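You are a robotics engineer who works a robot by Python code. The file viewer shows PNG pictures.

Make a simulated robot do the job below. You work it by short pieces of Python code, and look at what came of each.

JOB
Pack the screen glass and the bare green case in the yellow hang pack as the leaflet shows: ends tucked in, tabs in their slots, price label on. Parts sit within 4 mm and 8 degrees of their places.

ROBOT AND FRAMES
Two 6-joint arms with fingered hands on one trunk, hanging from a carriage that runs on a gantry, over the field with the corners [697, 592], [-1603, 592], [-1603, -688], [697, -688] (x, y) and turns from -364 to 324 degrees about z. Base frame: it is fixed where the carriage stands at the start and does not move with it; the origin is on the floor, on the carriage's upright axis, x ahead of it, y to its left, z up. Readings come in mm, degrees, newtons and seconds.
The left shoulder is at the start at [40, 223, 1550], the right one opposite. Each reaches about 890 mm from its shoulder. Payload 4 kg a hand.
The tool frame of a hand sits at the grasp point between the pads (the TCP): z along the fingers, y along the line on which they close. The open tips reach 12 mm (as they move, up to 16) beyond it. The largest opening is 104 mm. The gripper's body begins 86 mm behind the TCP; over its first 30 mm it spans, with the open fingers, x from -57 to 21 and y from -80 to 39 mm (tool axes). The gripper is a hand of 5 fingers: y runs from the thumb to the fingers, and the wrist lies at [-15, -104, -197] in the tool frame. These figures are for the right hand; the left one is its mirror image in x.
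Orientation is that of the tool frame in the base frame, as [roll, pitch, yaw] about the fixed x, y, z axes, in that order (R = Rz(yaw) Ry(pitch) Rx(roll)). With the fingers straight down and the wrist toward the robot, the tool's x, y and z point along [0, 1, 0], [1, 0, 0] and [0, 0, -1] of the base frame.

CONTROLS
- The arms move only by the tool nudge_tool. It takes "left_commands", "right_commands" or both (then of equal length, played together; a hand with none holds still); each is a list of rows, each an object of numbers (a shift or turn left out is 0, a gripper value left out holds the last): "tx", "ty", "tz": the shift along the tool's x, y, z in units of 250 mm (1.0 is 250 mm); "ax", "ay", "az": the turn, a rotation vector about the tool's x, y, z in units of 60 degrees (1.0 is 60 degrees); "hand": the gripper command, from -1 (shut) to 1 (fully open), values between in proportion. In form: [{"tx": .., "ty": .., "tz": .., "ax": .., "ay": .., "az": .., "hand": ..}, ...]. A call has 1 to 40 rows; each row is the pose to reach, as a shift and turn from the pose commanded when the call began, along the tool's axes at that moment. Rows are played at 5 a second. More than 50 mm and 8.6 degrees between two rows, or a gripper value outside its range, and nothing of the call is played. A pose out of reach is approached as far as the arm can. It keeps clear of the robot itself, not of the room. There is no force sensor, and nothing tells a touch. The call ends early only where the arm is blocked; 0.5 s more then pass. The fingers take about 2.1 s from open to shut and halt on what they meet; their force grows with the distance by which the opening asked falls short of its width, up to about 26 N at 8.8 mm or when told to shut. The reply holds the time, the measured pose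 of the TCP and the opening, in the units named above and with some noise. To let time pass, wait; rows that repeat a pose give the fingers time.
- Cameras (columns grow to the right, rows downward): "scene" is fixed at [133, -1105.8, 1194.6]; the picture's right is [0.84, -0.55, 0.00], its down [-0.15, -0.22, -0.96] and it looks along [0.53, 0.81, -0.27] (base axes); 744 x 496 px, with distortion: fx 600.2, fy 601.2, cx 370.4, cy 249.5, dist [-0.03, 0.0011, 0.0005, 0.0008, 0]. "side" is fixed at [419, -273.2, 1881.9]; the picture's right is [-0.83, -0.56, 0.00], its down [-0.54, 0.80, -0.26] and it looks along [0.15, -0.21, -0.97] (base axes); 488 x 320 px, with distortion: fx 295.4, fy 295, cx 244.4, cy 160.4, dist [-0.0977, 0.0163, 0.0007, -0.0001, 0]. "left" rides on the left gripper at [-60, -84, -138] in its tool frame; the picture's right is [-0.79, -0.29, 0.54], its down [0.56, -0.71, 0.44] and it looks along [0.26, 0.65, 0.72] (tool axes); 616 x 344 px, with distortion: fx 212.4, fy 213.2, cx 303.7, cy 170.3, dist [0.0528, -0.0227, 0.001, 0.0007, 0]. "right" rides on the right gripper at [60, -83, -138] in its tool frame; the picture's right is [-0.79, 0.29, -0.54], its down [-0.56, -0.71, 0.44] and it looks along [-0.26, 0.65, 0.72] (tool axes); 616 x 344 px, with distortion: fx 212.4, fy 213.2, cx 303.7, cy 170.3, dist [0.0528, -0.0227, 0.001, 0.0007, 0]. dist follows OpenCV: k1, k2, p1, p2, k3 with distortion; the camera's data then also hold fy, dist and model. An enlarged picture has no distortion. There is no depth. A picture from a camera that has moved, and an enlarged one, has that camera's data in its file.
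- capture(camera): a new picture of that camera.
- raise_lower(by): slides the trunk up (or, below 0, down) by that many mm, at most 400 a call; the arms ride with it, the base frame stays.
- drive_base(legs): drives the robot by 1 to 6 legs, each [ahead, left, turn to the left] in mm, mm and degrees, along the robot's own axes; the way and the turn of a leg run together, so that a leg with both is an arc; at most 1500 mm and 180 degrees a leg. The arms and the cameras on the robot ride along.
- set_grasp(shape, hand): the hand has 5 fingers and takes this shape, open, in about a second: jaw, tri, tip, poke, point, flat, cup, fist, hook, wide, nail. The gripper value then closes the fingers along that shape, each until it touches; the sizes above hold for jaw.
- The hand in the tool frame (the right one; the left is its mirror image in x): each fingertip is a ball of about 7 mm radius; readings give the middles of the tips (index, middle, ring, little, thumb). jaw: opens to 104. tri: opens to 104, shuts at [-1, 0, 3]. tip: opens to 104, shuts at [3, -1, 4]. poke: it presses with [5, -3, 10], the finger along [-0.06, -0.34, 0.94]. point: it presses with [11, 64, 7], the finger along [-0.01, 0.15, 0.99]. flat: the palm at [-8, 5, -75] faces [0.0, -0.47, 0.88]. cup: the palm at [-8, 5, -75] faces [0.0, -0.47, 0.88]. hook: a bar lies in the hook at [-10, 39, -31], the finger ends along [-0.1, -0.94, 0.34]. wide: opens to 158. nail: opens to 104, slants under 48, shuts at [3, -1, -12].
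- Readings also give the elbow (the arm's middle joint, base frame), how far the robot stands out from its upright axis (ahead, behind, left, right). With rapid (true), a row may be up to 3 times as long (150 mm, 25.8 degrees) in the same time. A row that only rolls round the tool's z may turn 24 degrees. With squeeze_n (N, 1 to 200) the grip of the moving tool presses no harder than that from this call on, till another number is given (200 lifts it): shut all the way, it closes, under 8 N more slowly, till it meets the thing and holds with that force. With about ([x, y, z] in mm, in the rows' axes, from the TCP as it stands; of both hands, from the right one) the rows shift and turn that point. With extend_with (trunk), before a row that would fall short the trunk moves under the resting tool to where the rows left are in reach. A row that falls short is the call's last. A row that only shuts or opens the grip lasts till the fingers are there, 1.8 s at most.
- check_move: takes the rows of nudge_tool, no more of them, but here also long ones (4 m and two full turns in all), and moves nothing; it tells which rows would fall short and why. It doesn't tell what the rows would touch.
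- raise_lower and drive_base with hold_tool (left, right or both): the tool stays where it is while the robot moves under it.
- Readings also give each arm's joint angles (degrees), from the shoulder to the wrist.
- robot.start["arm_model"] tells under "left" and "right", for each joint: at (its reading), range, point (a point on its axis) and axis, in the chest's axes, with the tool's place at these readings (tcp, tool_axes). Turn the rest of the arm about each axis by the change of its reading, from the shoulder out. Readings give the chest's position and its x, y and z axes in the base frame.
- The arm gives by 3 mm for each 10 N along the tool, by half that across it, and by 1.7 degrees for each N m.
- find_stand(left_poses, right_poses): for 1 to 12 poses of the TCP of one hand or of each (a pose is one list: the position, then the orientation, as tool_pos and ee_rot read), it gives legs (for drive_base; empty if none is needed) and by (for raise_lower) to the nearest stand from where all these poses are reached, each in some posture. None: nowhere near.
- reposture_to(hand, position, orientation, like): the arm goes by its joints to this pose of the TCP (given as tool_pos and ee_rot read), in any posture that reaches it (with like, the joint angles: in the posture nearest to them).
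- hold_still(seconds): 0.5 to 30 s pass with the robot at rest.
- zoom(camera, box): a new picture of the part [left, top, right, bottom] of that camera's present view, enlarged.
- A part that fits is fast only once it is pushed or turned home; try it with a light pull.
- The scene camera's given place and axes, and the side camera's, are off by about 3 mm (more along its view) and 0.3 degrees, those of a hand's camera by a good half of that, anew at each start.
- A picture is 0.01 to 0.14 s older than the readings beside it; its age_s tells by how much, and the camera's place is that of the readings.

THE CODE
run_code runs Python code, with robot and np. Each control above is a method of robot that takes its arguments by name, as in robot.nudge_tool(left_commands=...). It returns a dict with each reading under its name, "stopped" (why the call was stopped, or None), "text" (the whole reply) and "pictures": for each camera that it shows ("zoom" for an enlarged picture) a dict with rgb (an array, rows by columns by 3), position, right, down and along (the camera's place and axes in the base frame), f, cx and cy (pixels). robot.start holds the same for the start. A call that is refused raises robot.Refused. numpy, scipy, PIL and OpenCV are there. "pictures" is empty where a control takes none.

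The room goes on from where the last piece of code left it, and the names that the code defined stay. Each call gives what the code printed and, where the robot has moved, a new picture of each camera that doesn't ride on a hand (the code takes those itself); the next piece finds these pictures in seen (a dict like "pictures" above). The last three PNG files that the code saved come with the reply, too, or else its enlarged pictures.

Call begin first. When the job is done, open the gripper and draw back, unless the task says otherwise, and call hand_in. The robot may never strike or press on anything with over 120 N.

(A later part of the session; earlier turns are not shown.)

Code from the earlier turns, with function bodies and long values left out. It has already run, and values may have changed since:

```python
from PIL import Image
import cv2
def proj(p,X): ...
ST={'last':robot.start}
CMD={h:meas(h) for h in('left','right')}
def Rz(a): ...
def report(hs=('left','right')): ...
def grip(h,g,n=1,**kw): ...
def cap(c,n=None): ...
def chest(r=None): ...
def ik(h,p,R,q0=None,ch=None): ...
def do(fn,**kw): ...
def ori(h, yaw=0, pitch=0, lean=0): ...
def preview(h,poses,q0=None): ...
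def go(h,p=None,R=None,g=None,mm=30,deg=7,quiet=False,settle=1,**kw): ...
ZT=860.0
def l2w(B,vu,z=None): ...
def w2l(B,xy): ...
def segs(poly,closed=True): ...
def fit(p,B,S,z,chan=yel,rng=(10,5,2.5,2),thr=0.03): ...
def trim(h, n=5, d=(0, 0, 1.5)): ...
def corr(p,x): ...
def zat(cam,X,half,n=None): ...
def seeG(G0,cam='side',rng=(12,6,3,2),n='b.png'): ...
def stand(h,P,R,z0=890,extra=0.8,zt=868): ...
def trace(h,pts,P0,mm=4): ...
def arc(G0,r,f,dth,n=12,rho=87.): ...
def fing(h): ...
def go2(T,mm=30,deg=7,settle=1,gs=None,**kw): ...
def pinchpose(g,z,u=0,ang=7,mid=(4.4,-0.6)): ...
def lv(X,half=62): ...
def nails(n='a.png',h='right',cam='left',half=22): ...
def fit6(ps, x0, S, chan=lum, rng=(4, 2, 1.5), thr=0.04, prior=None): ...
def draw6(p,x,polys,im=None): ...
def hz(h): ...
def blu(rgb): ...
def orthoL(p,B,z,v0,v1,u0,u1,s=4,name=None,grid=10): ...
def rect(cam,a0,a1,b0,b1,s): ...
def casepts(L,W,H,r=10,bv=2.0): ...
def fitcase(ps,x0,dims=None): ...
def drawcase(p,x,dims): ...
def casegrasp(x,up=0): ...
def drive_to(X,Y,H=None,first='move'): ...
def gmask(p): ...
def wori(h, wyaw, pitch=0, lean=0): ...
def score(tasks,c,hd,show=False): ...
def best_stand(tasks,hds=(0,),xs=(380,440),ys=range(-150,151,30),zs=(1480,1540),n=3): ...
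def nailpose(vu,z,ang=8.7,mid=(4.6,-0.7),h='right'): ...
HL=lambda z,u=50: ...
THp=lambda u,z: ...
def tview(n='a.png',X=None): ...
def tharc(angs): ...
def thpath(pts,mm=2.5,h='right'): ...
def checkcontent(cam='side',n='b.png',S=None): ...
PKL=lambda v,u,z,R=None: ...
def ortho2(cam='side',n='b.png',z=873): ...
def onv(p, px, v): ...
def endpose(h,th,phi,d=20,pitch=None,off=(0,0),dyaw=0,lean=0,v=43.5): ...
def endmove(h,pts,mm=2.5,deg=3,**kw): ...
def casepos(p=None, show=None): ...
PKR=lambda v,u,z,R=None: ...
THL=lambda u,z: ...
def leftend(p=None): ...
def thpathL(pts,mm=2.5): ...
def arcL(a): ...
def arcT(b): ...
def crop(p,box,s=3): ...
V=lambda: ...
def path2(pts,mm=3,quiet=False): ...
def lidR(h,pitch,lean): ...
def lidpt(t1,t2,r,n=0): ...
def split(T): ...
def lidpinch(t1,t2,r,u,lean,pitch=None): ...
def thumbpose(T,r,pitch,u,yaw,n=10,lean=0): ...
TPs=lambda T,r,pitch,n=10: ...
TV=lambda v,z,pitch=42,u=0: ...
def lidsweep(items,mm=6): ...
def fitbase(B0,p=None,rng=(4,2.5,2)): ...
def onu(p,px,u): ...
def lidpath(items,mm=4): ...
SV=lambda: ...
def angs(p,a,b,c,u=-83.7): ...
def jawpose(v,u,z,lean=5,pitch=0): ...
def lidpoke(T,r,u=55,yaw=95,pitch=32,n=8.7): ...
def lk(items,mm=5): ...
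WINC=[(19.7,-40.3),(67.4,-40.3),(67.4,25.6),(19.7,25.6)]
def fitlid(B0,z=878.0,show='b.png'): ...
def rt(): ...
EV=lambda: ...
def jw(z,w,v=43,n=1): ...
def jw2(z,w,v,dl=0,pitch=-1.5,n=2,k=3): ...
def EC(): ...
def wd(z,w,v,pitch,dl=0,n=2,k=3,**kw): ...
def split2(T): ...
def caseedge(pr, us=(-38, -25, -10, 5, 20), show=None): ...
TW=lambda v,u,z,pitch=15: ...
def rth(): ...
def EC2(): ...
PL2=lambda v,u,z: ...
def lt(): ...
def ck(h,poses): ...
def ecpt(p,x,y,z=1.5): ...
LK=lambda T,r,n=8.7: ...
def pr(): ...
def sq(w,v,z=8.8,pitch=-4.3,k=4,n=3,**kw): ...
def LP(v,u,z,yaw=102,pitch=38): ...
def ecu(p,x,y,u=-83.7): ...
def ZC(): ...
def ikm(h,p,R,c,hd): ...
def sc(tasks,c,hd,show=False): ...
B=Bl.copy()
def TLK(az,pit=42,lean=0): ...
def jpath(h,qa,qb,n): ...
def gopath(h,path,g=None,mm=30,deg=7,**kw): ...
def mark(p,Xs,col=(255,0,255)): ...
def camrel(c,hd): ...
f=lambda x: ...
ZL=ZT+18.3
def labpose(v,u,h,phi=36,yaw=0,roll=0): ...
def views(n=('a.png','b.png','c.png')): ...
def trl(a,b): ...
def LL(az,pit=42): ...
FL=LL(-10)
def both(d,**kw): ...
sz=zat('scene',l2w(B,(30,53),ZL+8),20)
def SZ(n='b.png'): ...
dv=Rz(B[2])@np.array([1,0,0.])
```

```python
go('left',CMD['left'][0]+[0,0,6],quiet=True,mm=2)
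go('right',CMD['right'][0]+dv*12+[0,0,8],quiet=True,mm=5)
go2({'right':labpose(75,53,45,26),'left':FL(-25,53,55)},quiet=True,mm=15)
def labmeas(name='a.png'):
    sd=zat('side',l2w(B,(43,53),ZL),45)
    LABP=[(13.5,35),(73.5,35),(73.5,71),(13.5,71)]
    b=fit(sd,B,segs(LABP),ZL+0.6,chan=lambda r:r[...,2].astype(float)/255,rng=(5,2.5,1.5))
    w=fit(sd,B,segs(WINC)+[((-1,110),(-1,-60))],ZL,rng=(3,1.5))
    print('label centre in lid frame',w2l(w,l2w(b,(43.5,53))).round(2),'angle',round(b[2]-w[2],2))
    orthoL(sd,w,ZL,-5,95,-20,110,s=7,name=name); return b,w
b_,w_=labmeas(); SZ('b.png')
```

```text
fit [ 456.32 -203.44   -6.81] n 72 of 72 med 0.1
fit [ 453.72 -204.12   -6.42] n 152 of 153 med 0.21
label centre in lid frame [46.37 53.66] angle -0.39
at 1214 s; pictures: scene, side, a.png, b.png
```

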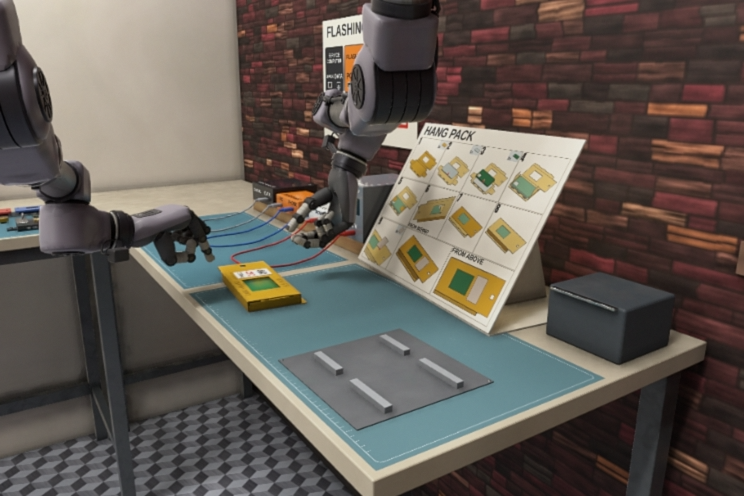

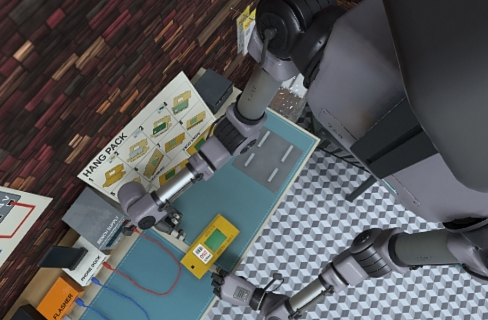

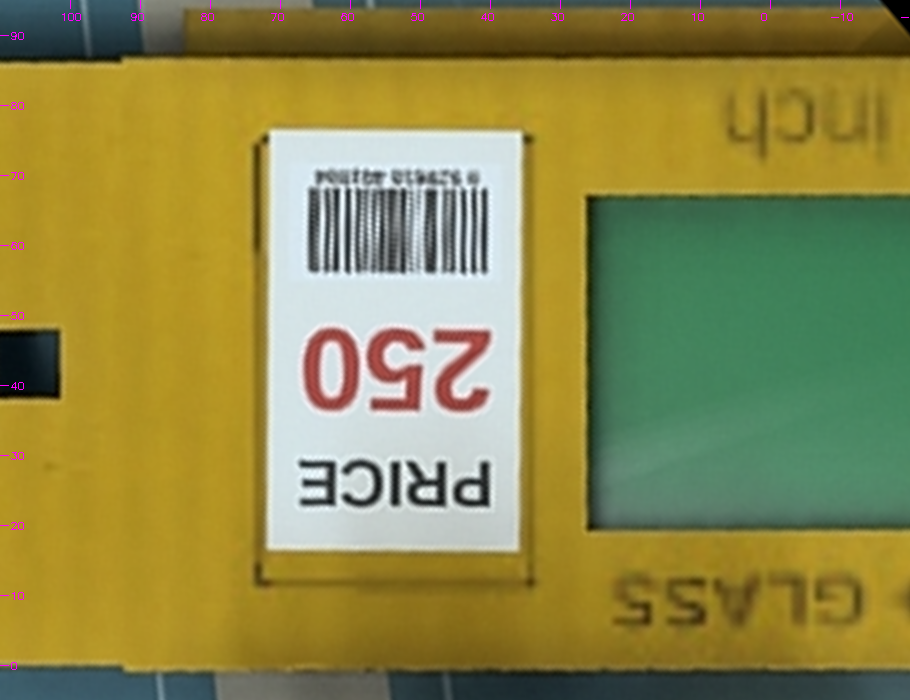

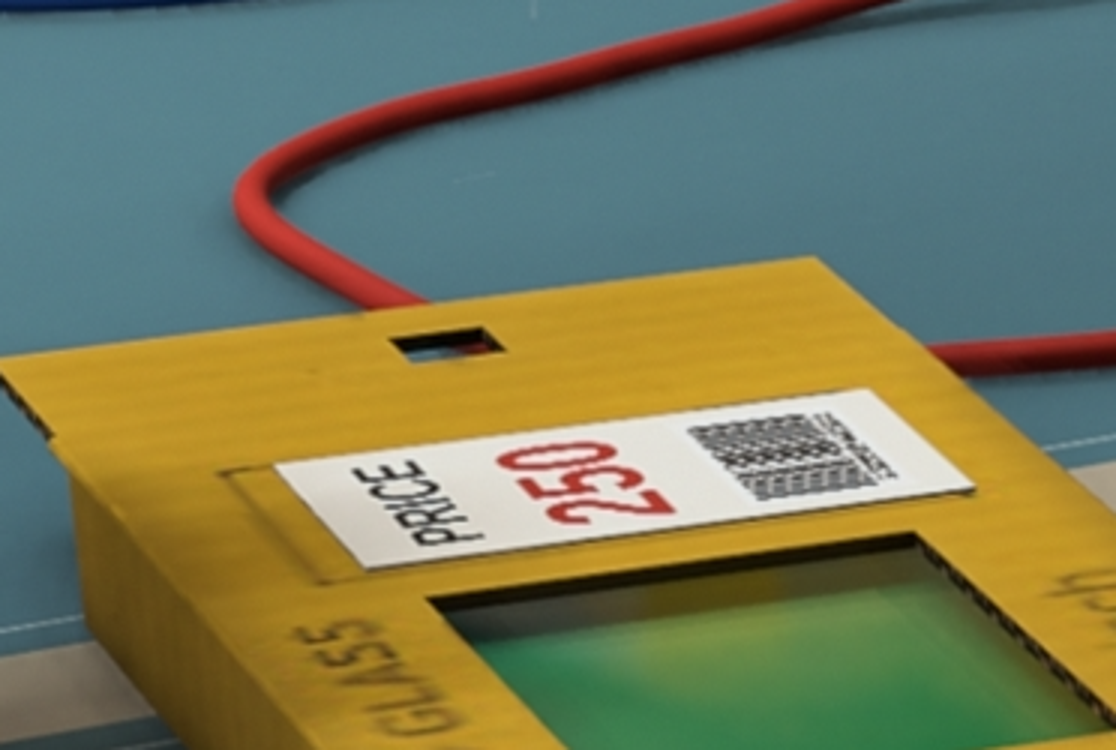

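```python
B=w_.copy(); FL=LL(-10,39.5)
print(ck('left',[FL(26,53,35),FL(26,53,25),FL(22,53,25)]))
go('left',*FL(26,52.5,36),quiet=True,mm=12); go('left',*FL(26,52.5,28),quiet=True,mm=3,settle=2); lt()
go('left',*FL(26,52.5,26.2),quiet=True,mm=0.9,settle=2); lt(); SZ('a.png')
go('left',*FL(23.3,52.5,26.2),quiet=True,mm=0.7,settle=2); lt(); SZ('b.png')
report(['left'])
```

```text
every row is in reach
left [25.07 51.66] 28.0 [-4.7  0.1  2.9] [-1.51 -1.34 -0.2 ]
left [25.56 53.52] 27.0 [-4.7  0.1  2.9] [-0.81  0.46  0.6 ]
left [23.99 53.15] 27.1 [-4.7  0.1  2.9] [ 0.27 -0.04  0.7 ]
left pos [ 480.8 -149.7  889.3] rpy [140.6  -0.2 100. ] err [ 0.27 -0.04  0.7 ] [0.18 0.13 0.  ] w 0.3 q [  12.  -10.    0.   50.   81.  -56. -114.]
at 1219 s; pictures: scene, side, a.png, b.png
```

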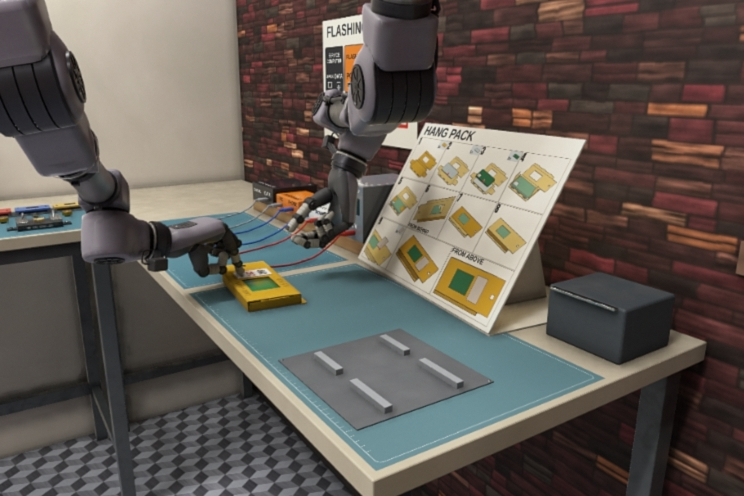

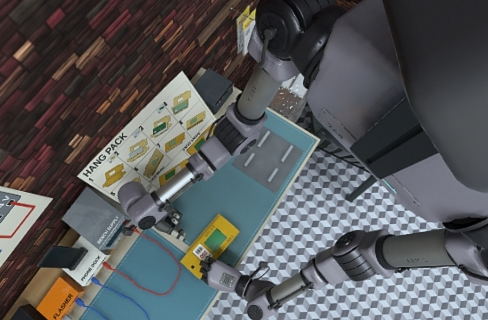

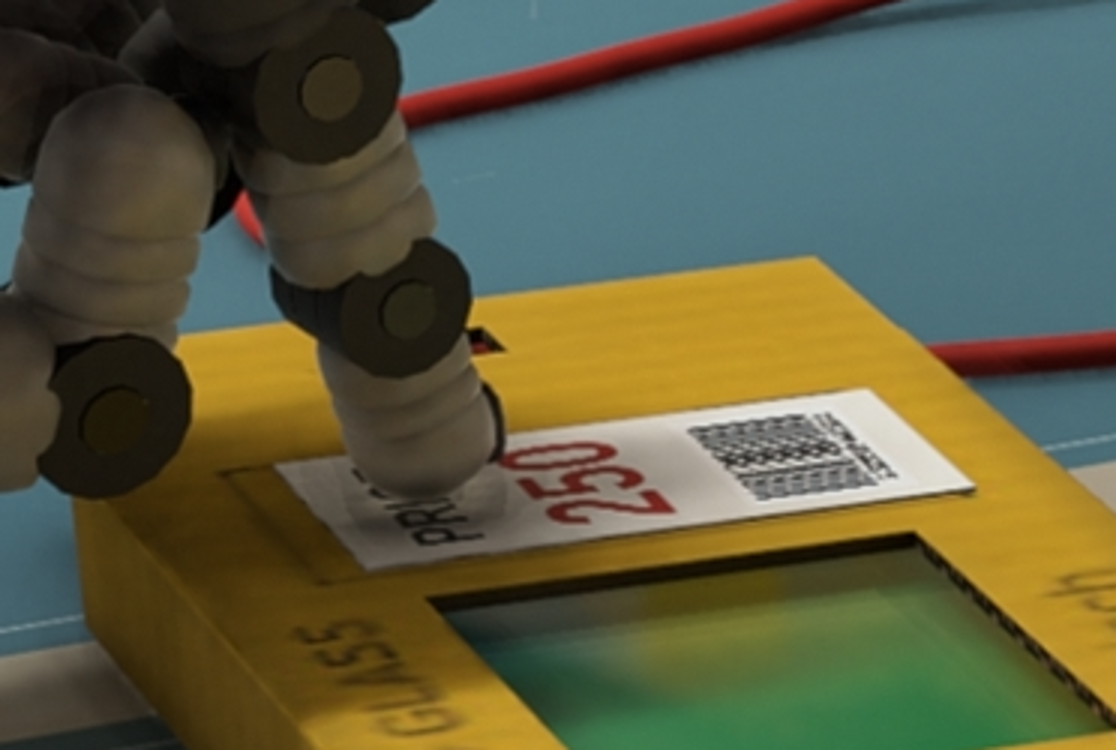

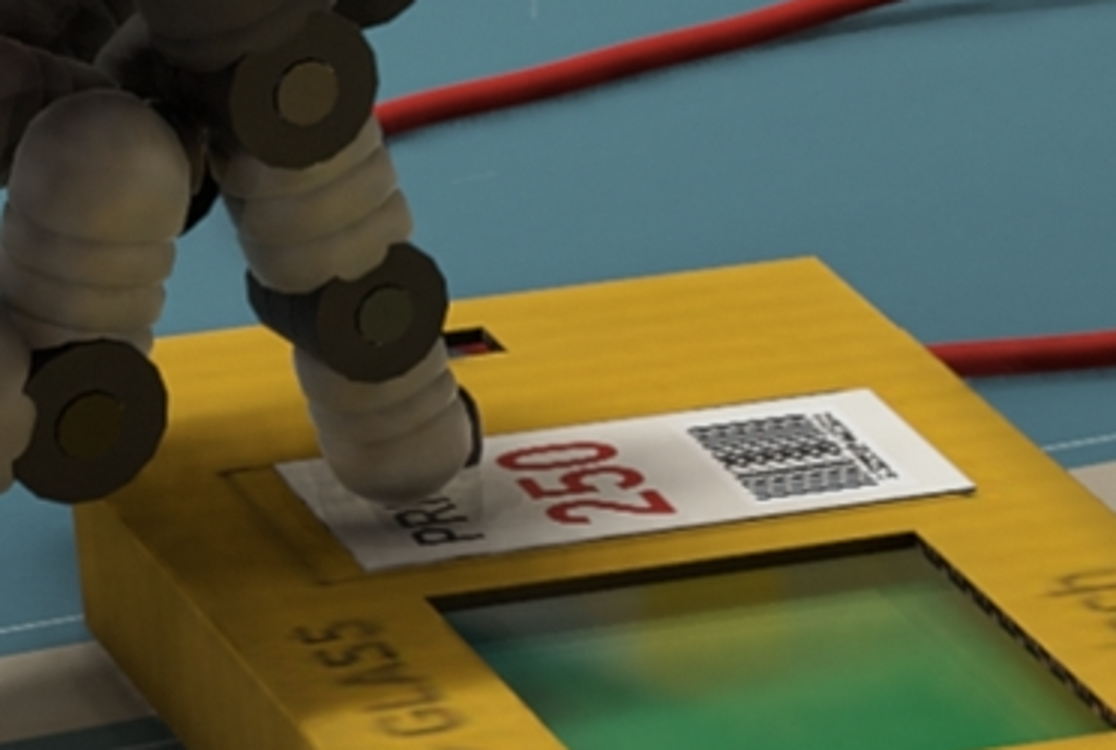

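```python
def grab():
    sz=zat('scene',l2w(B,(40,53),ZL+8),20); return cv2.cvtColor(np.array(Image.fromarray(sz['rgb'][125:375,186:558]).resize((1116,750),Image.BICUBIC)),cv2.COLOR_RGB2GRAY).astype(np.float32)
ref=grab()
def shift(a,b,box):
    x0,y0,x1,y1=box; t=a[y0:y1,x0:x1]; m=45; s=b[max(0,y0-m):y1+m,x0-m:min(x1+m,1116)]
    r=cv2.matchTemplate(s,t,cv2.TM_CCOEFF_NORMED); j,i=np.unravel_index(r.argmax(),r.shape); return np.array([i-m,j-min(m,y0)])
def lshift():
    g=grab(); return shift(ref,g,(690,420,900,490))/9.7, shift(ref,g,(860,520,960,600))/9.7
for z in (25.5,24.9,24.3):
    go('left',*FL(23.3,52.5,z+2.5),quiet=True,mm=1.5); go('left',*FL(26,52.5,z+2.5),quiet=True,mm=1.5)
    go('left',*FL(26,52.5,z),quiet=True,mm=0.8,settle=2)
    go('left',*FL(23.3,52.5,z),quiet=True,mm=0.7,settle=2); lt()
    a,b=lshift(); print(z,'label',a.round(1),'lid',b.round(1))
    if np.abs(a).max()>0.4: break
SZ('b.png')
```

```text
left [24.19 53.17] 26.2 [-4.7  0.1  2.9] [ 0.47 -0.04  0.5 ]
25.5 label [-2.5  0.2] lid [0. 0.]
at 1223 s; pictures: scene, side, b.png
```

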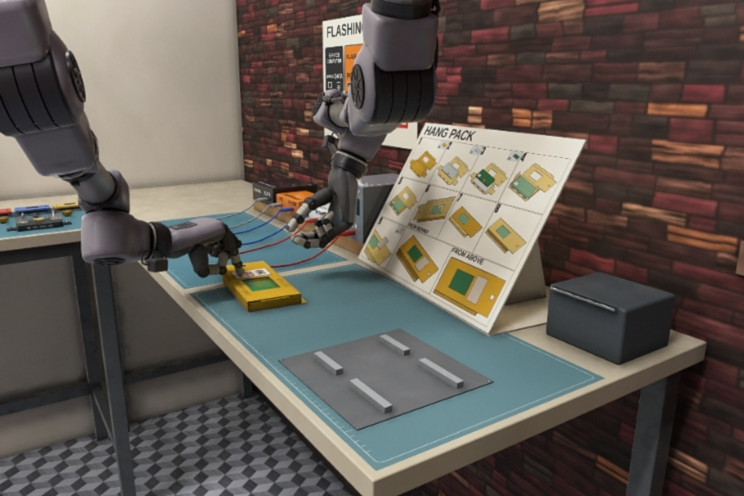

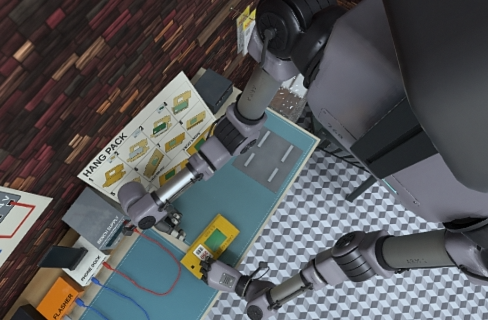

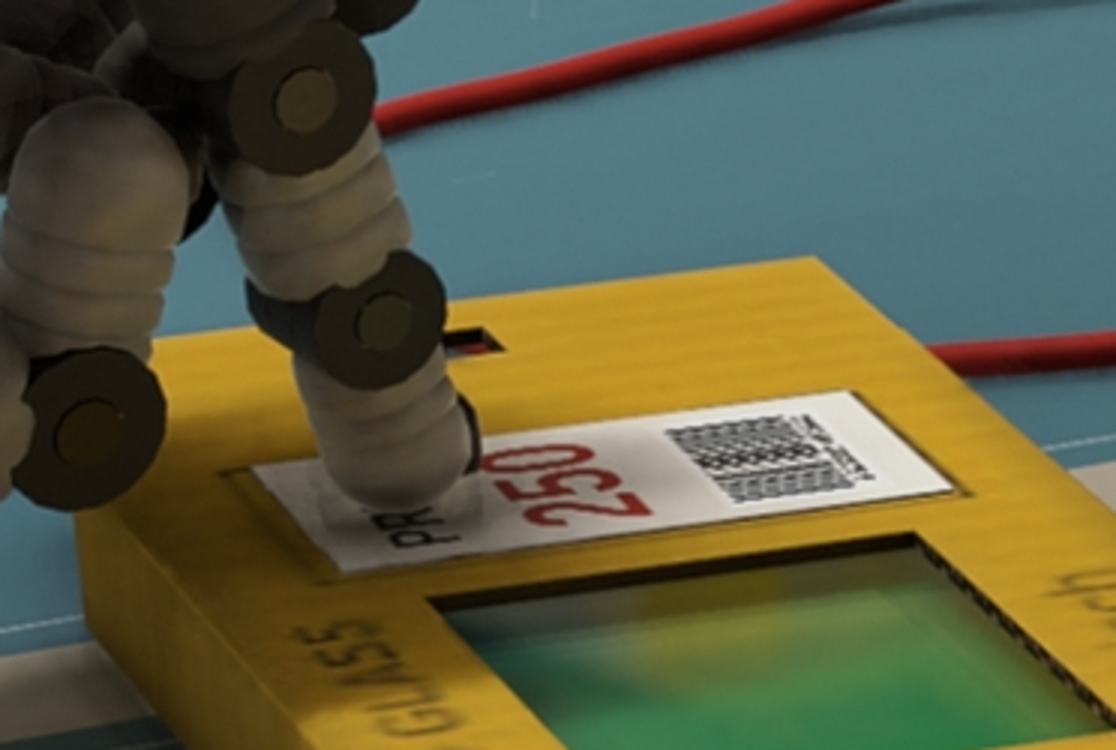

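```python
ref=grab()
def lshift():
    g=grab(); return shift(ref,g,(670,420,880,495))/9.7, shift(ref,g,(860,520,960,600))/9.7
for z in (24.5,23.5,22.5,21.5):
    go('left',*FL(23.3,52.5,z),quiet=True,mm=0.6,settle=3); lt()
    a,b=lshift(); print(z,'label',a.round(1),'lid',b.round(1))
    if abs(a[0]-b[0])>0.8: break
SZ('b.png')
```

```text
left [22.59 52.29] 25.8 [-4.7  0.1  2.9] [-1.23 -0.74  1.1 ]
24.5 label [-0.2  0. ] lid [0. 0.]
left [23.01 51.88] 25.0 [-5.4 -1.4  3.2] [-0.03 -0.34  2.5 ]
23.5 label [-0.3  0. ] lid [0. 0.]
left [23.48 53.51] 24.2 [-4.6  0.7  3.2] [-0.83  0.16  1.3 ]
22.5 label [-0.3  0. ] lid [0. 0.]
left [24.33 53.42] 22.7 [-4.9 -0.4  2.9] [0.97 0.46 1.3 ]
21.5 label [-0.1  0. ] lid [0.1 0. ]
at 1228 s; pictures: scene, side, b.png
```

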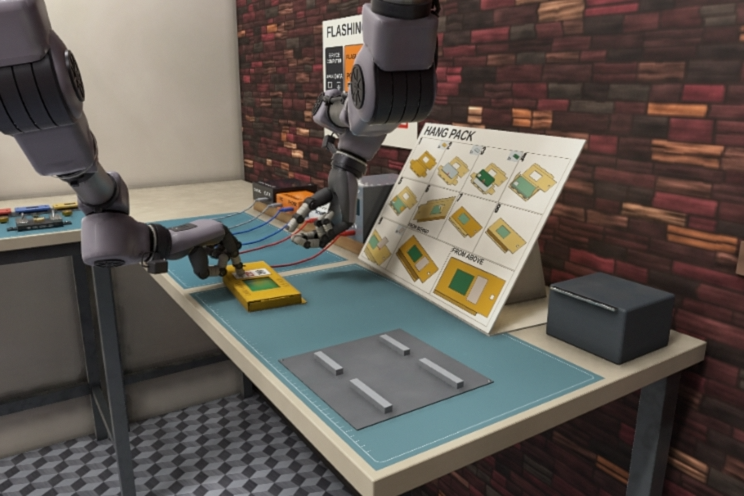

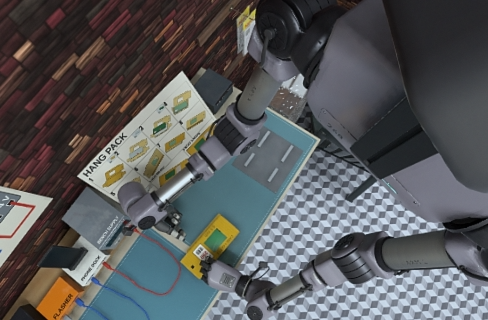

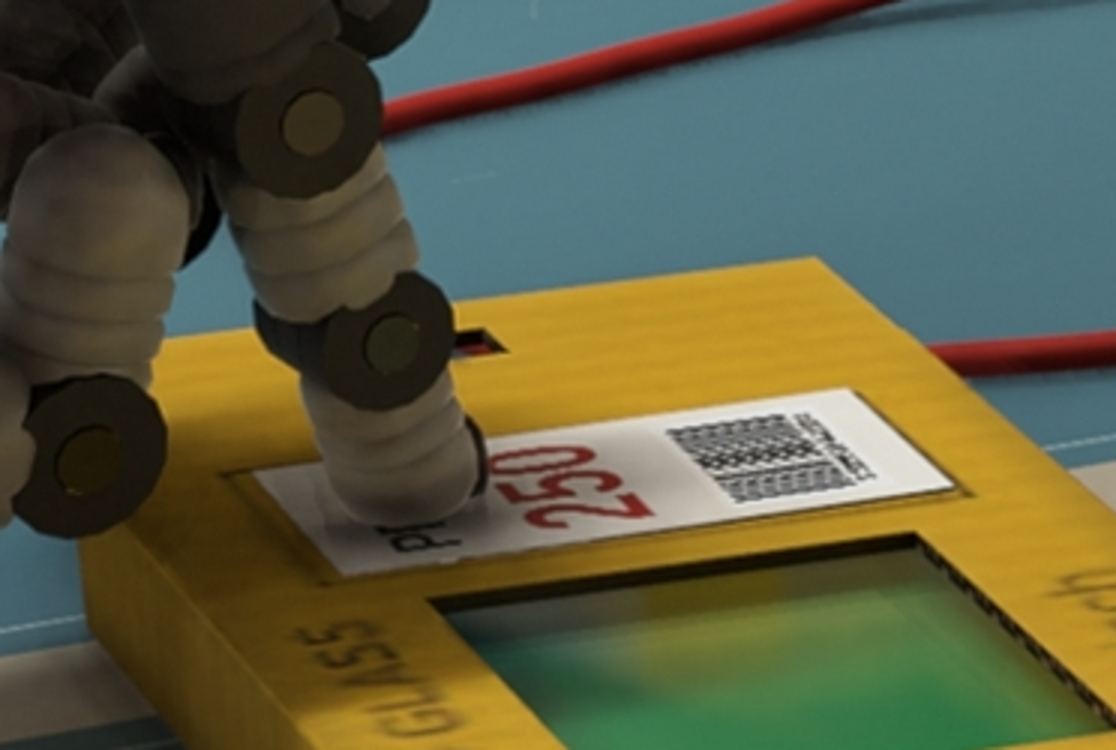

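```python
go('left',*FL(23.3,52.5,27),quiet=True,mm=1.5); go('left',*FL(0,53,50),quiet=True,mm=10)
pose=labpose(120,-15,25,14)
print(ck('right',[labpose(95,30,55,20),pose]))
gopath('right',[labpose(95,30,55,20),pose],quiet=True); report(['right'])
p=cap('right'); Image.fromarray(p['rgb']).resize((1232,688),Image.BICUBIC).save('a.png')
uv=proj(p,l2w(B,np.array([[87,-85],[87,85]]),ZT+5)); print(uv)
```

```text
every row is in reach
right pos [ 626.9 -239.5  913.5] rpy [-104.2    0.1   83.4] err [0.37 0.41 2.55] [-0.12 -0.19 -0.18] w 5.5 q [ 10.  14.   0.  66.  52. -88.  71.]
[[306.8  248.74]
 [180.97 175.55]]
at 1232 s; pictures: scene, side, a.png
```

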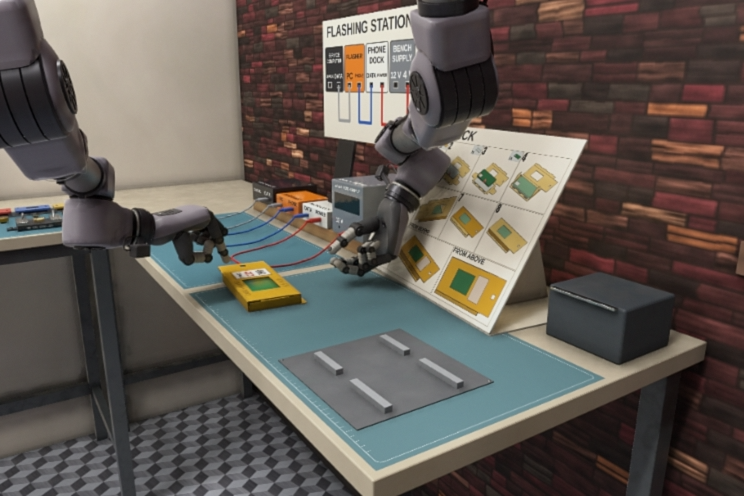

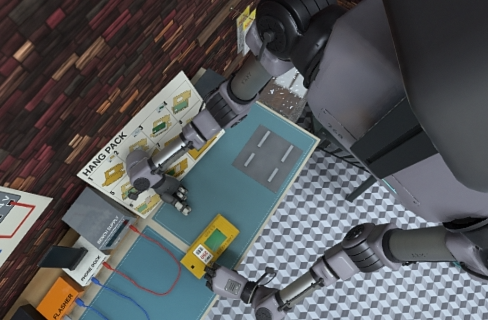

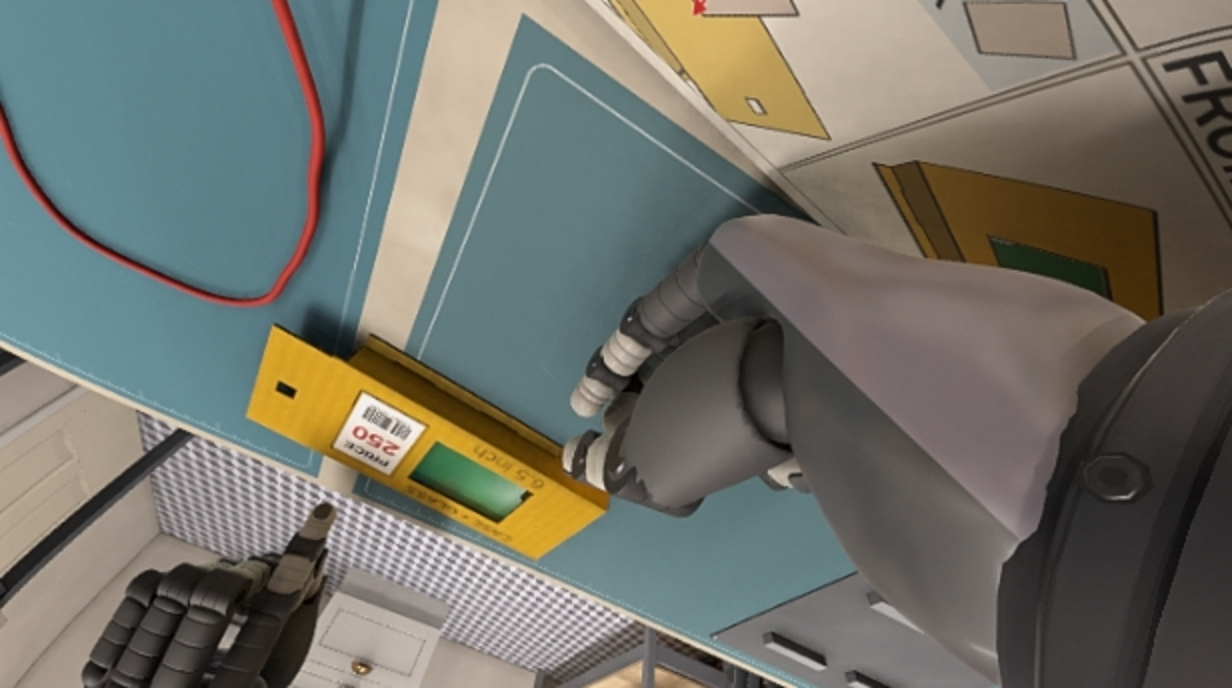

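```python
hc=robot.zoom(camera='right',box=[165,155,305,245])['pictures']['zoom']; Image.fromarray(np.rot90(hc['rgb'],2)).resize((1232,692),Image.BICUBIC).save('a.png')
lf=robot.zoom(camera='scene',box=[340,100,640,340])['pictures']['zoom']; Image.fromarray(lf['rgb']).save('b.png')
gopath('right',[labpose(95,30,55,20),labpose(60,40,60,28)],quiet=True); report(['right'])
s_now=cap('side'); sn_now=cap('scene')
def sh(a,b,box,m=6):
    x0,y0,x1,y1=box; g=lambda r: cv2.resize(cv2.cvtColor(r,cv2.COLOR_RGB2GRAY).astype(np.float32),None,fx=4,fy=4,interpolation=cv2.INTER_CUBIC)
    A=g(a)[4*y0:4*y1,4*x0:4*x1]; Bm=g(b)[4*(y0-m):4*(y1+m),4*(x0-m):4*(x1+m)]
    r=cv2.matchTemplate(Bm,A,cv2.TM_CCOEFF_NORMED); j,i=np.unravel_index(r.argmax(),r.shape); return (i/4-m,j/4-m,round(float(r.max()),2))
st=robot.start['pictures']
print('leaflet scene',sh(st['scene']['rgb'],sn_now['rgb'],(470,150,570,300)),'side',sh(st['side']['rgb'],s_now['rgb'],(85,150,125,190)))
```

```text
right pos [ 569.3 -178.4  959.9] rpy [-118.1    0.2   83.5] err [-0.27 -0.25  0.69] [-0.21 -0.08 -0.08] w 5.5 q [ 10.   1.   0.  82.  25. -96.  84.]
leaflet scene (np.float64(1.25), np.float64(0.0), 0.98) side (np.float64(-0.5), np.float64(-0.75), 0.98)
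at 1234 s; pictures: scene, side, a.png, b.png
```

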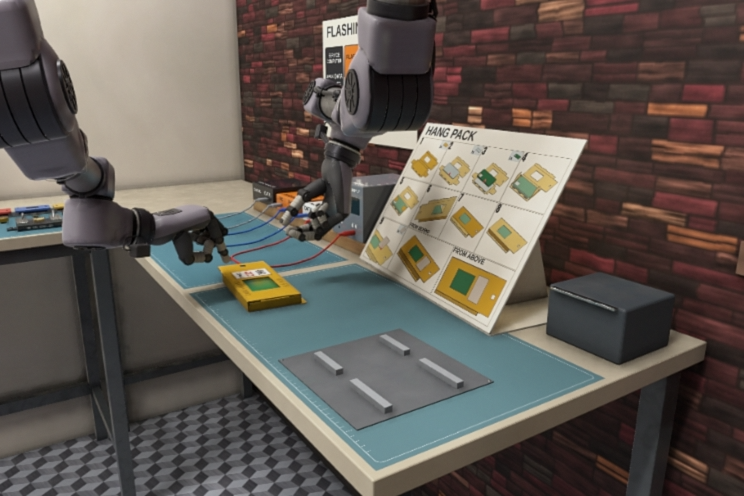

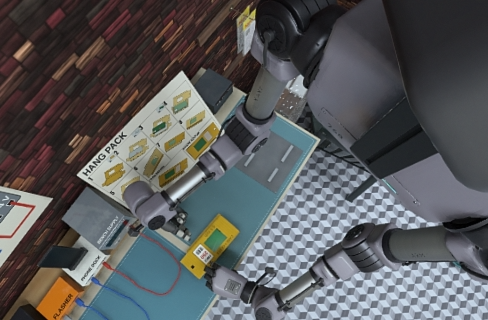

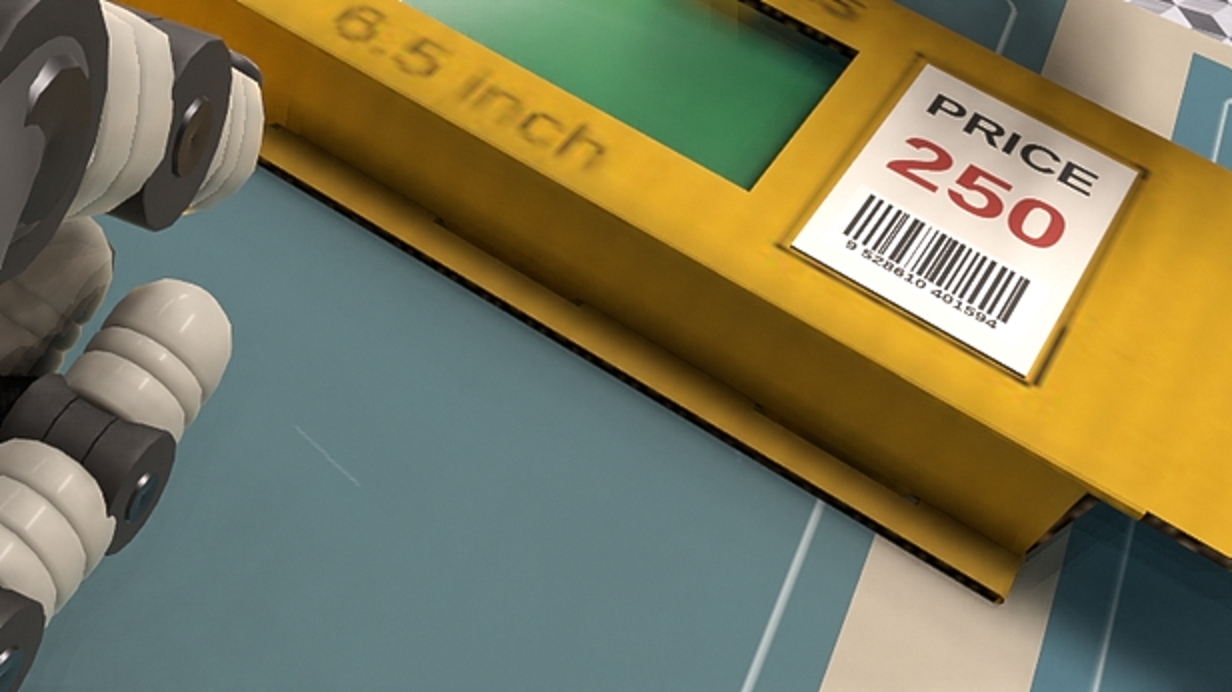

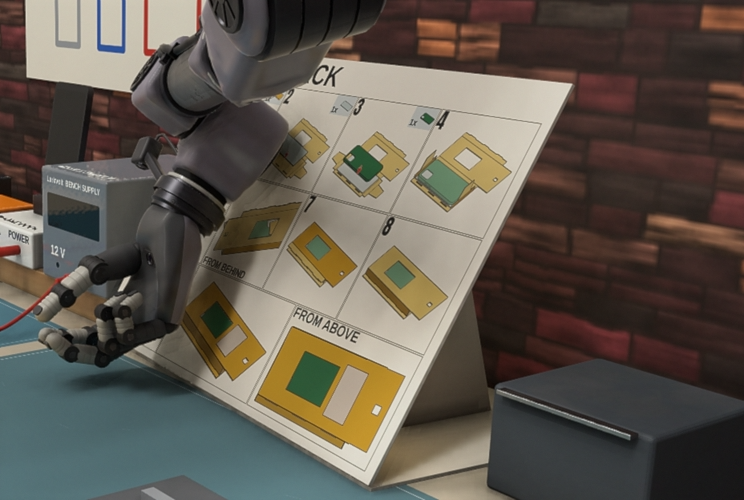

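```python
go('left',*FL(-40,53,120),quiet=True)
go('right',*labpose(55,40,100,24),quiet=True)
drive_to(80,-470)
qa=np.array(ST['last']['right_joint angles']); print(qa)
c,Rc=chest(); hd=np.degrees(np.arctan2(Rc[1,0],Rc[0,0]))
qb,e=ik('right',np.r_[(c+Rz(hd)@[230,-270,0])[:2],1040],Rz(hd)@ori('right',45,5),[-40,40,0,125,50,-40,-30]); print(qb.round(),e)
path=jpath('right',qa,qb,8)
for p_,R_ in path: print(p_.round(),'wrist',(p_+R_@[-15,-104,-197]).round())
t=ck('right',path); print(t)
```

```text
base [83.0, -470.9, 75.4] chest [81.5, -469.8, 1522.1]
[  10.1    2.     0.    87.9   30.7 -100.9   86.7]
[-49.  38.   0. 136.  43. -42. -28.] 1.4518861399529788e-12
[ 369. -120.  979.] wrist [ 492. -163. 1160.]
[ 391. -159.  969.] wrist [ 503. -210. 1156.]
[ 410. -197.  967.] wrist [ 509. -254. 1159.]
[ 422. -231.  971.] wrist [ 510. -294. 1166.]
[ 429. -260.  980.] wrist [ 507. -330. 1178.]
[ 428. -284.  995.] wrist [ 500. -361. 1192.]
[ 418. -302. 1015.] wrist [ 489. -388. 1209.]
[ 401. -315. 1040.] wrist [ 475. -412. 1227.]
every row is in reach
at 1238 s; pictures: scene, side
```

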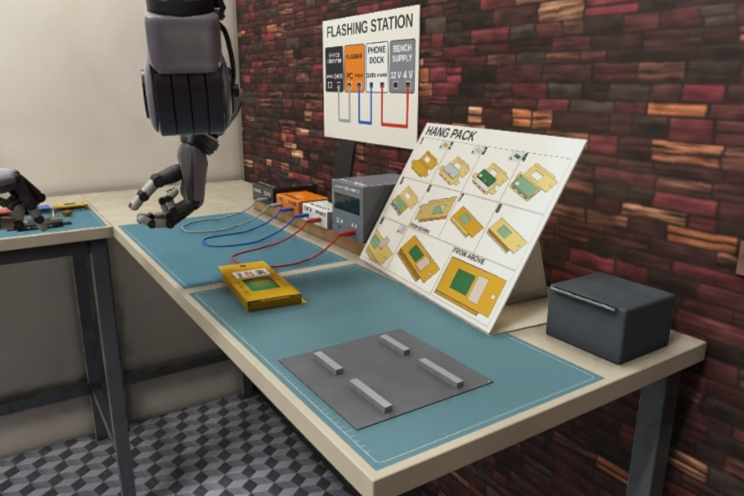

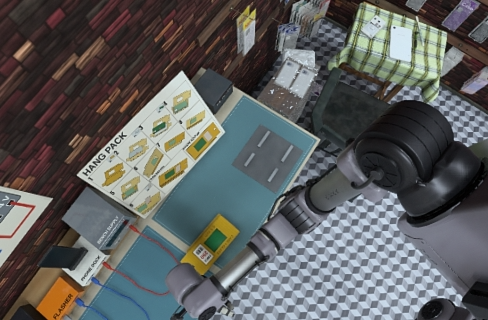

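```python
qb=np.array([-22,10,0,118,45,-58,-10.]); path=jpath('right',qa,qb,8)
print([p_.round().tolist() for p_,R_ in path]); t=ck('right',path); print(t)
FV=LL(25,24)
for cc,hd in [((70,-380,1500),30),((90,-330,1500),20),((100,-300,1500),10)]:
    print(camrel(cc,hd),end=' '); sc([('left',*FV(20,53,22),[0,5,0,85,35,-55,-50]),('left',*FV(68,53,20),[0,5,0,85,35,-55,-50]),('left',*FV(40,53,80),[0,5,0,85,35,-55,-50])],cc,hd,True)
if t.startswith('every'): gopath('right',path,quiet=True); report(); print(ST['last']['right_elbow'],ST['last']['stands out'])
```

```text
[[339.0, -95.0, 992.0], [338.0, -108.0, 989.0], [337.0, -121.0, 988.0], [336.0, -134.0, 988.0], [337.0, -146.0, 990.0], [337.0, -158.0, 993.0], [339.0, -168.0, 999.0], [341.0, -177.0, 1007.0]]
every row is in reach
[356. -82.] [  70 -380 1500] 30 -6.3 [('left', [5, -13, 73, 49, -50, -81]), ('left', [13, -15, 61, 49, -46, -83]), ('left', [4, -17, 83, 39, -57, -72])]
[329. -59.] [  90 -330 1500] 20 -5.5 [('left', [-7, -12, 86, 47, -45, -76]), ('left', [1, -14, 77, 46, -43, -75]), ('left', [-7, -17, 96, 37, -52, -67])]
[319. -29.] [ 100 -300 1500] 10 -3.0 [('left', [-15, -10, 94, 47, -37, -70]), ('left', [-8, -11, 86, 45, -36, -68]), ('left', [-15, -14, 103, 36, -45, -61])]
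left pos [195.3 -48.8 982.5] rpy [140.6  -0.2 100.1] err [-0.3 -0.1 -0.1] [0. 0. 0.] w 0.3 q [ -1.  -7.   0.  87.  70. -65. -88.]
right pos [ 342.1 -177.4 1007.4] rpy [ 173.3  -28.7 -176.9] err [ 1.49 -0.21  0.36] [ 0.05 -0.18  0.04] w 5.5 q [-22.  10.   0. 118.  45. -58. -10.]
[339.7, -600.2, 1198.2] [485.0, 118.0, 285.0, 368.0]
at 1242 s; pictures: scene, side
```

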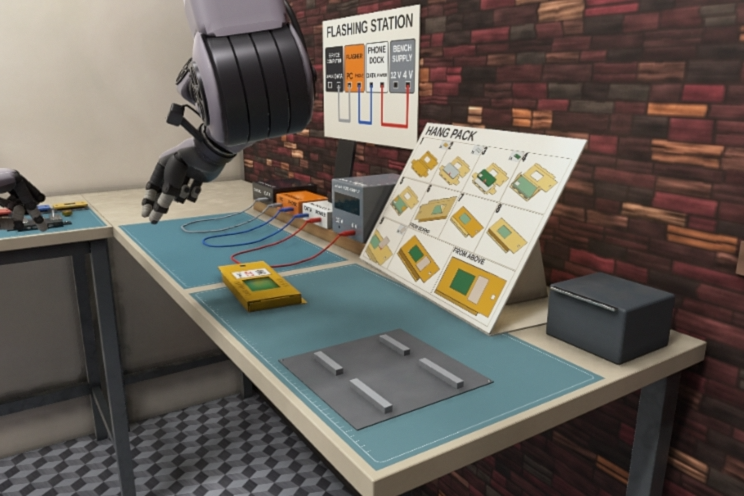

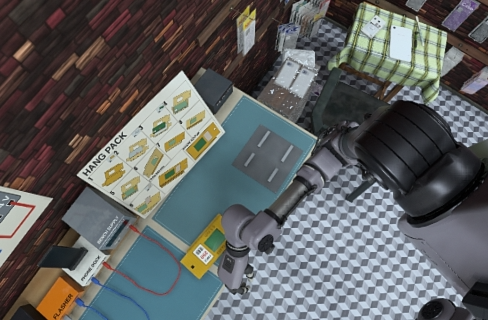

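```python
best=None
for cc,hd in [((60,-380,1500),0),((80,-420,1500),0),((60,-400,1500),5)]:
    print(camrel(cc,hd),end=' '); s_=sc([('left',*FV(20,53,22),[0,5,0,85,35,-55,-50]),('left',*FV(68,53,20),[0,5,0,85,35,-55,-50]),('left',*FV(40,53,80),[0,5,0,85,35,-55,-50])],cc,hd,True)
    if best is None or s_>best[0]: best=(s_,cc,hd)
print(best)
if best[0]>2:
    drive_to(best[1][0],best[1][1],best[2],first='turn'); do('raise_lower',by=1500-chest()[0][2]); report()
    path=[(CMD['left'][0]+[0,120,20],CMD['left'][1]),FV(40,53,90)]
    print(preview('left',path)); print(ck('left',path))
```

```text
[359. 107.] [  60 -380 1500] 0 8.2 [('left', [-15, 9, 93, 59, -28, -59]), ('left', [-7, 7, 86, 57, -30, -59]), ('left', [-15, 8, 102, 46, -34, -44])]
[339. 147.] [  80 -420 1500] 0 7.3 [('left', [-18, 16, 93, 68, -27, -62]), ('left', [-10, 14, 87, 66, -29, -61]), ('left', [-18, 16, 104, 53, -31, -45])]
[369.  95.] [  60 -400 1500] 5 10.7 [('left', [-10, 8, 89, 61, -33, -63]), ('left', [-2, 6, 82, 59, -34, -64]), ('left', [-10, 7, 99, 49, -39, -50])]
(np.float64(10.69059576538653), (60, -400, 1500), 5)
base [61.0, -397.6, 5.7] chest [60.6, -400.4, 1522.8]
base [60.9, -397.3, 5.7] chest [60.0, -400.0, 1501.2]
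left pos [ 496.1 -358.9  959.8] rpy [140.6  -0.2  30.1] err [0. 0. 0.] [0. 0. 0.] w 0.3 q [ -1.  -7.   0.  87.  70. -65. -88.]
right pos [ 423.5 -543.1  984.9] rpy [173.2 -28.8 113.3] err [0. 0. 0.] [0. 0. 0.] w 5.5 q [-22.  10.   0. 118.  45. -58. -10.]
  -> [  0.  11.   0.  88.  87. -66. -86.] err 0.0 minq2 -2
  -> [-10.   7.   0. 101.  48. -41. -49.] err 0.0 minq2 -2
True
every row is in reach
at 1248 s; pictures: scene, side
```

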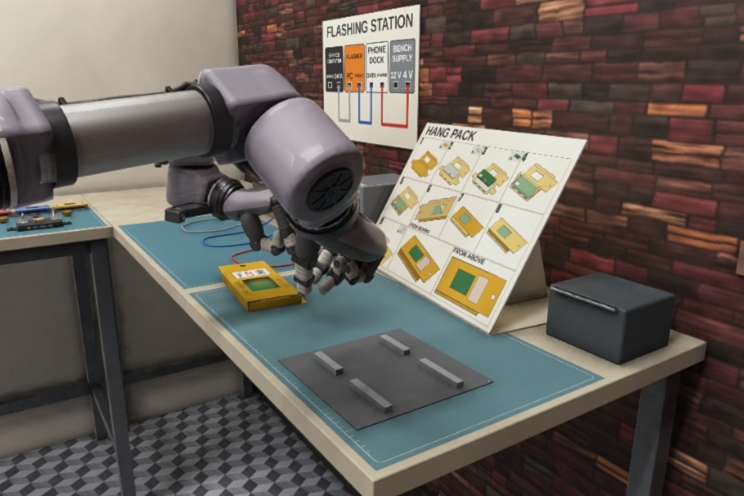

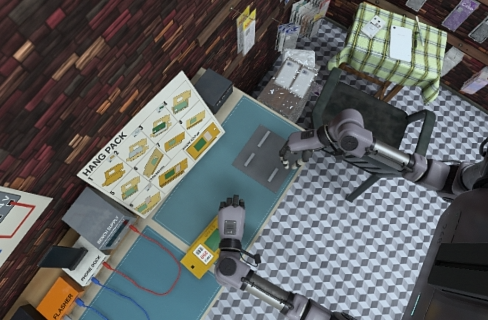

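```python
FV=LL(25,29)
gopath('left',[(CMD['left'][0]+[0,120,20],CMD['left'][1]),FV(43.5,53,60)],quiet=True); trim('left',6)
go('left',*FV(43.5,53,30),quiet=True,mm=8,settle=2); lt()
ref=grab(); SZ('a.png')
def lshift():
    g=grab(); return shift(ref,g,(720,425,885,500))/9.7, shift(ref,g,(860,520,960,600))/9.7
for z in (26,24.5,23,21.5,20,18.5):
    go('left',*FV(43.5,53,z),quiet=True,mm=0.8,settle=3); lt()
    a,b=lshift(); print(z,'label',a.round(1),'lid',b.round(1))
    if abs(a[0]-b[0])>1.0 or abs(a[1]-b[1])>0.8: break
SZ('b.png')
```

```text
trim left [ 0.1  -1.25 -0.4 ] sd [0.63 0.56 0.63] [ 0.15 -0.15 -0.07]
left [43.39 50.05] 29.4 [-5.9 -0.1  3. ] [-0.58 -2.07 -0.6 ]
left [43.43 52.36] 25.9 [-5.9 -0.1  3. ] [-0.28  0.23 -0.1 ]
26 label [0. 0.] lid [0. 0.]
left [44.1  52.64] 24.5 [-5.9 -0.1  3. ] [ 0.42  0.43 -0.  ]
24.5 label [0.2 0. ] lid [0. 0.]
left [43.54 51.37] 25.4 [-5.9 -0.1  3. ] [-0.28 -0.77  2.4 ]
23 label [0.3 0. ] lid [0. 0.]
left [44.05 51.32] 25.2 [-5.9 -0.1  3. ] [ 0.22 -0.87  3.7 ]
21.5 label [0.  0.3] lid [0.  0.1]
left [44.86 51.11] 23.6 [-5.9 -0.1  3. ] [ 1.02 -1.17  3.6 ]
20 label [0.2 0.3] lid [0.1 0.1]
left [44.26 51.78] 23.4 [-5.3 -1.6  2.8] [ 1.52 -1.57  5.5 ]
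18.5 label [0.2 0.3] lid [0.1 0.1]
at 1262 s; pictures: scene, side, a.png, b.png
```

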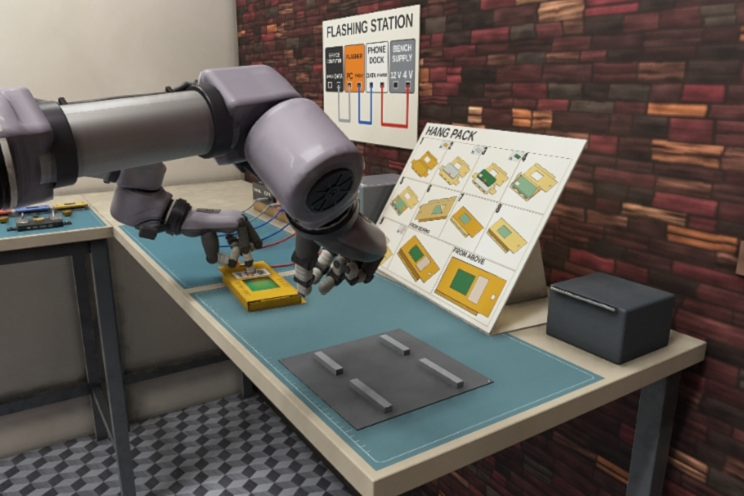

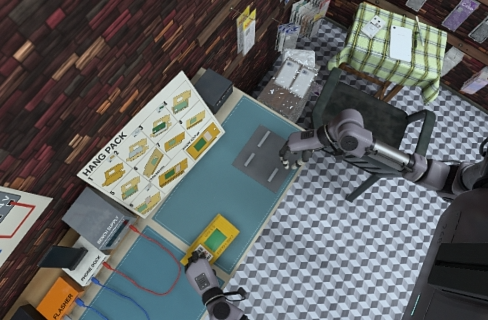

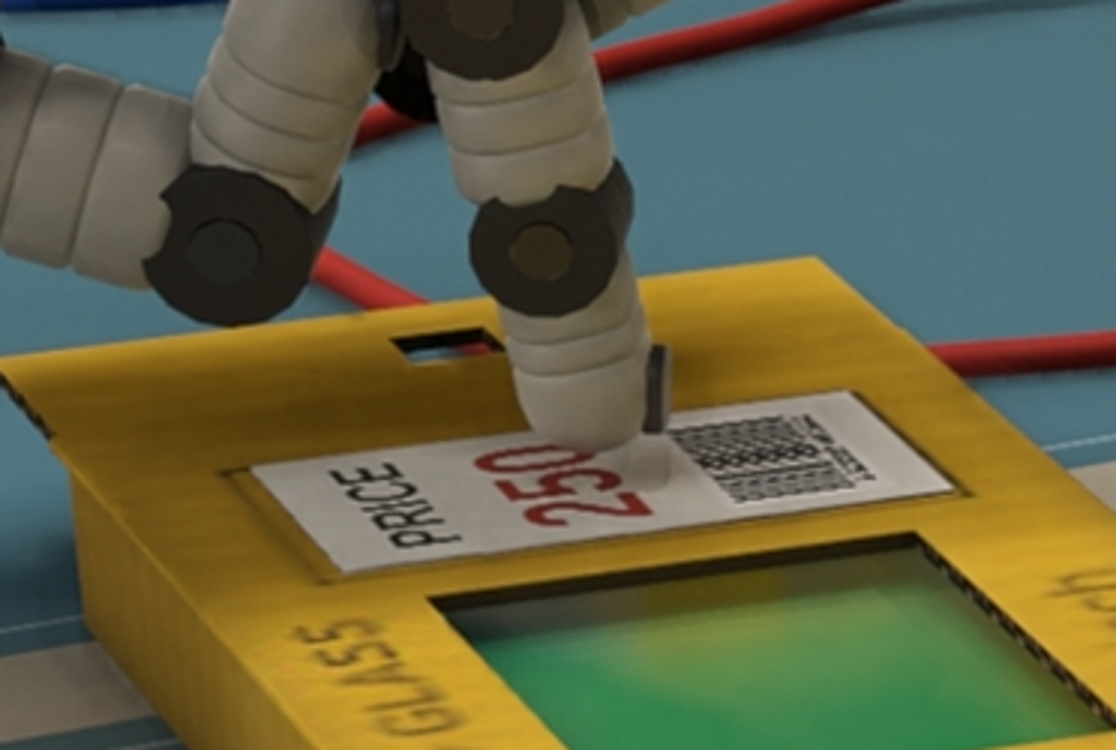

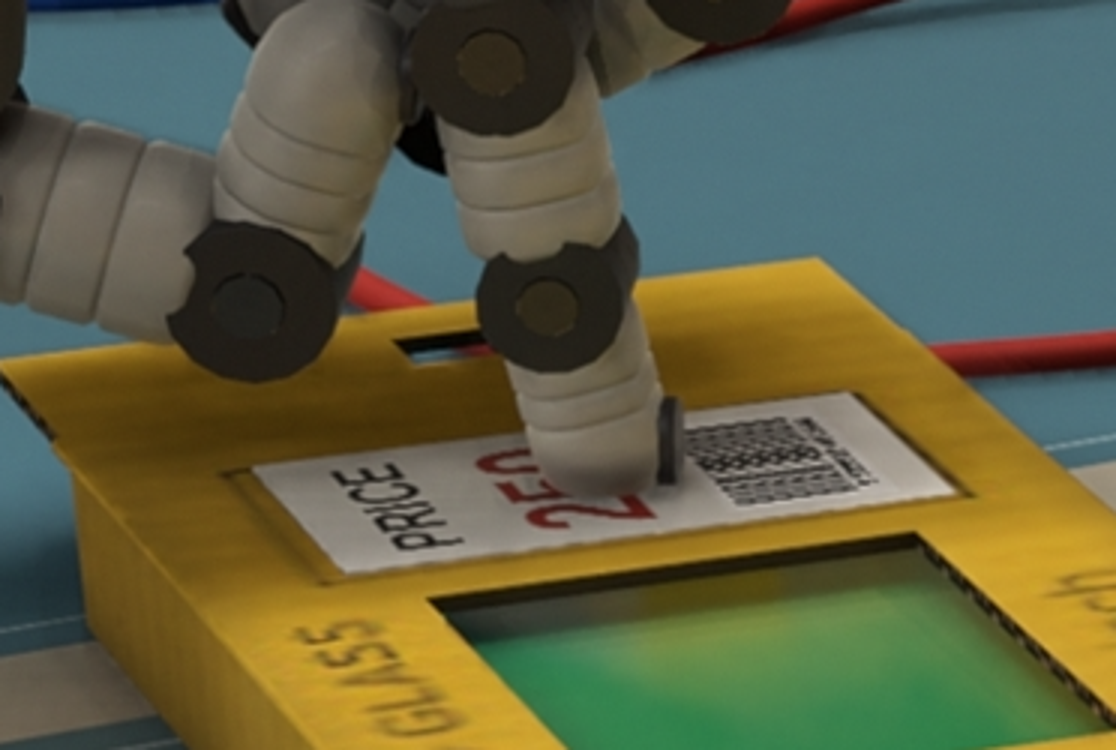

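```python
do('hold_still',seconds=1.5)
go('left',*FV(43.5,53,30),quiet=True,mm=2)
for v in (64,23):
    go('left',*FV(v,53,30),quiet=True,mm=8); go('left',*FV(v,53,26),quiet=True,mm=2); go('left',*FV(v,53,19.5),quiet=True,mm=1.2,settle=6); lt()
    go('left',*FV(v,53,30),quiet=True,mm=2)
go('left',*FV(26,53,30),quiet=True); a,b=lshift(); print('after pressing: label',a.round(1),'lid',b.round(1))
go('left',*FV(26,53,25),quiet=True,mm=0.8,settle=2); lt()
go('left',*FV(24.2,53,25),quiet=True,mm=0.6,settle=2); a,b=lshift(); print('after drag: label',a.round(1),'lid',b.round(1))
SZ('b.png')
```

```text
left [64.76 52.56] 23.1 [-4.8 -0.1  2.9] [ 0.15 -0.68  3.5 ]
left [24.16 52.79] 23.0 [-4.9  0.   3.9] [ 0.09 -0.16  4.3 ]
after pressing: label [ 1.1 -0.2] lid [ 0.6 -0.1]
left [25.68 52.56] 24.3 [-4.9  0.   3.9] [-1.39 -0.22  0.1 ]
after drag: label [ 1.  -0.2] lid [ 0.6 -0.1]
at 1281 s; pictures: scene, side, b.png
```

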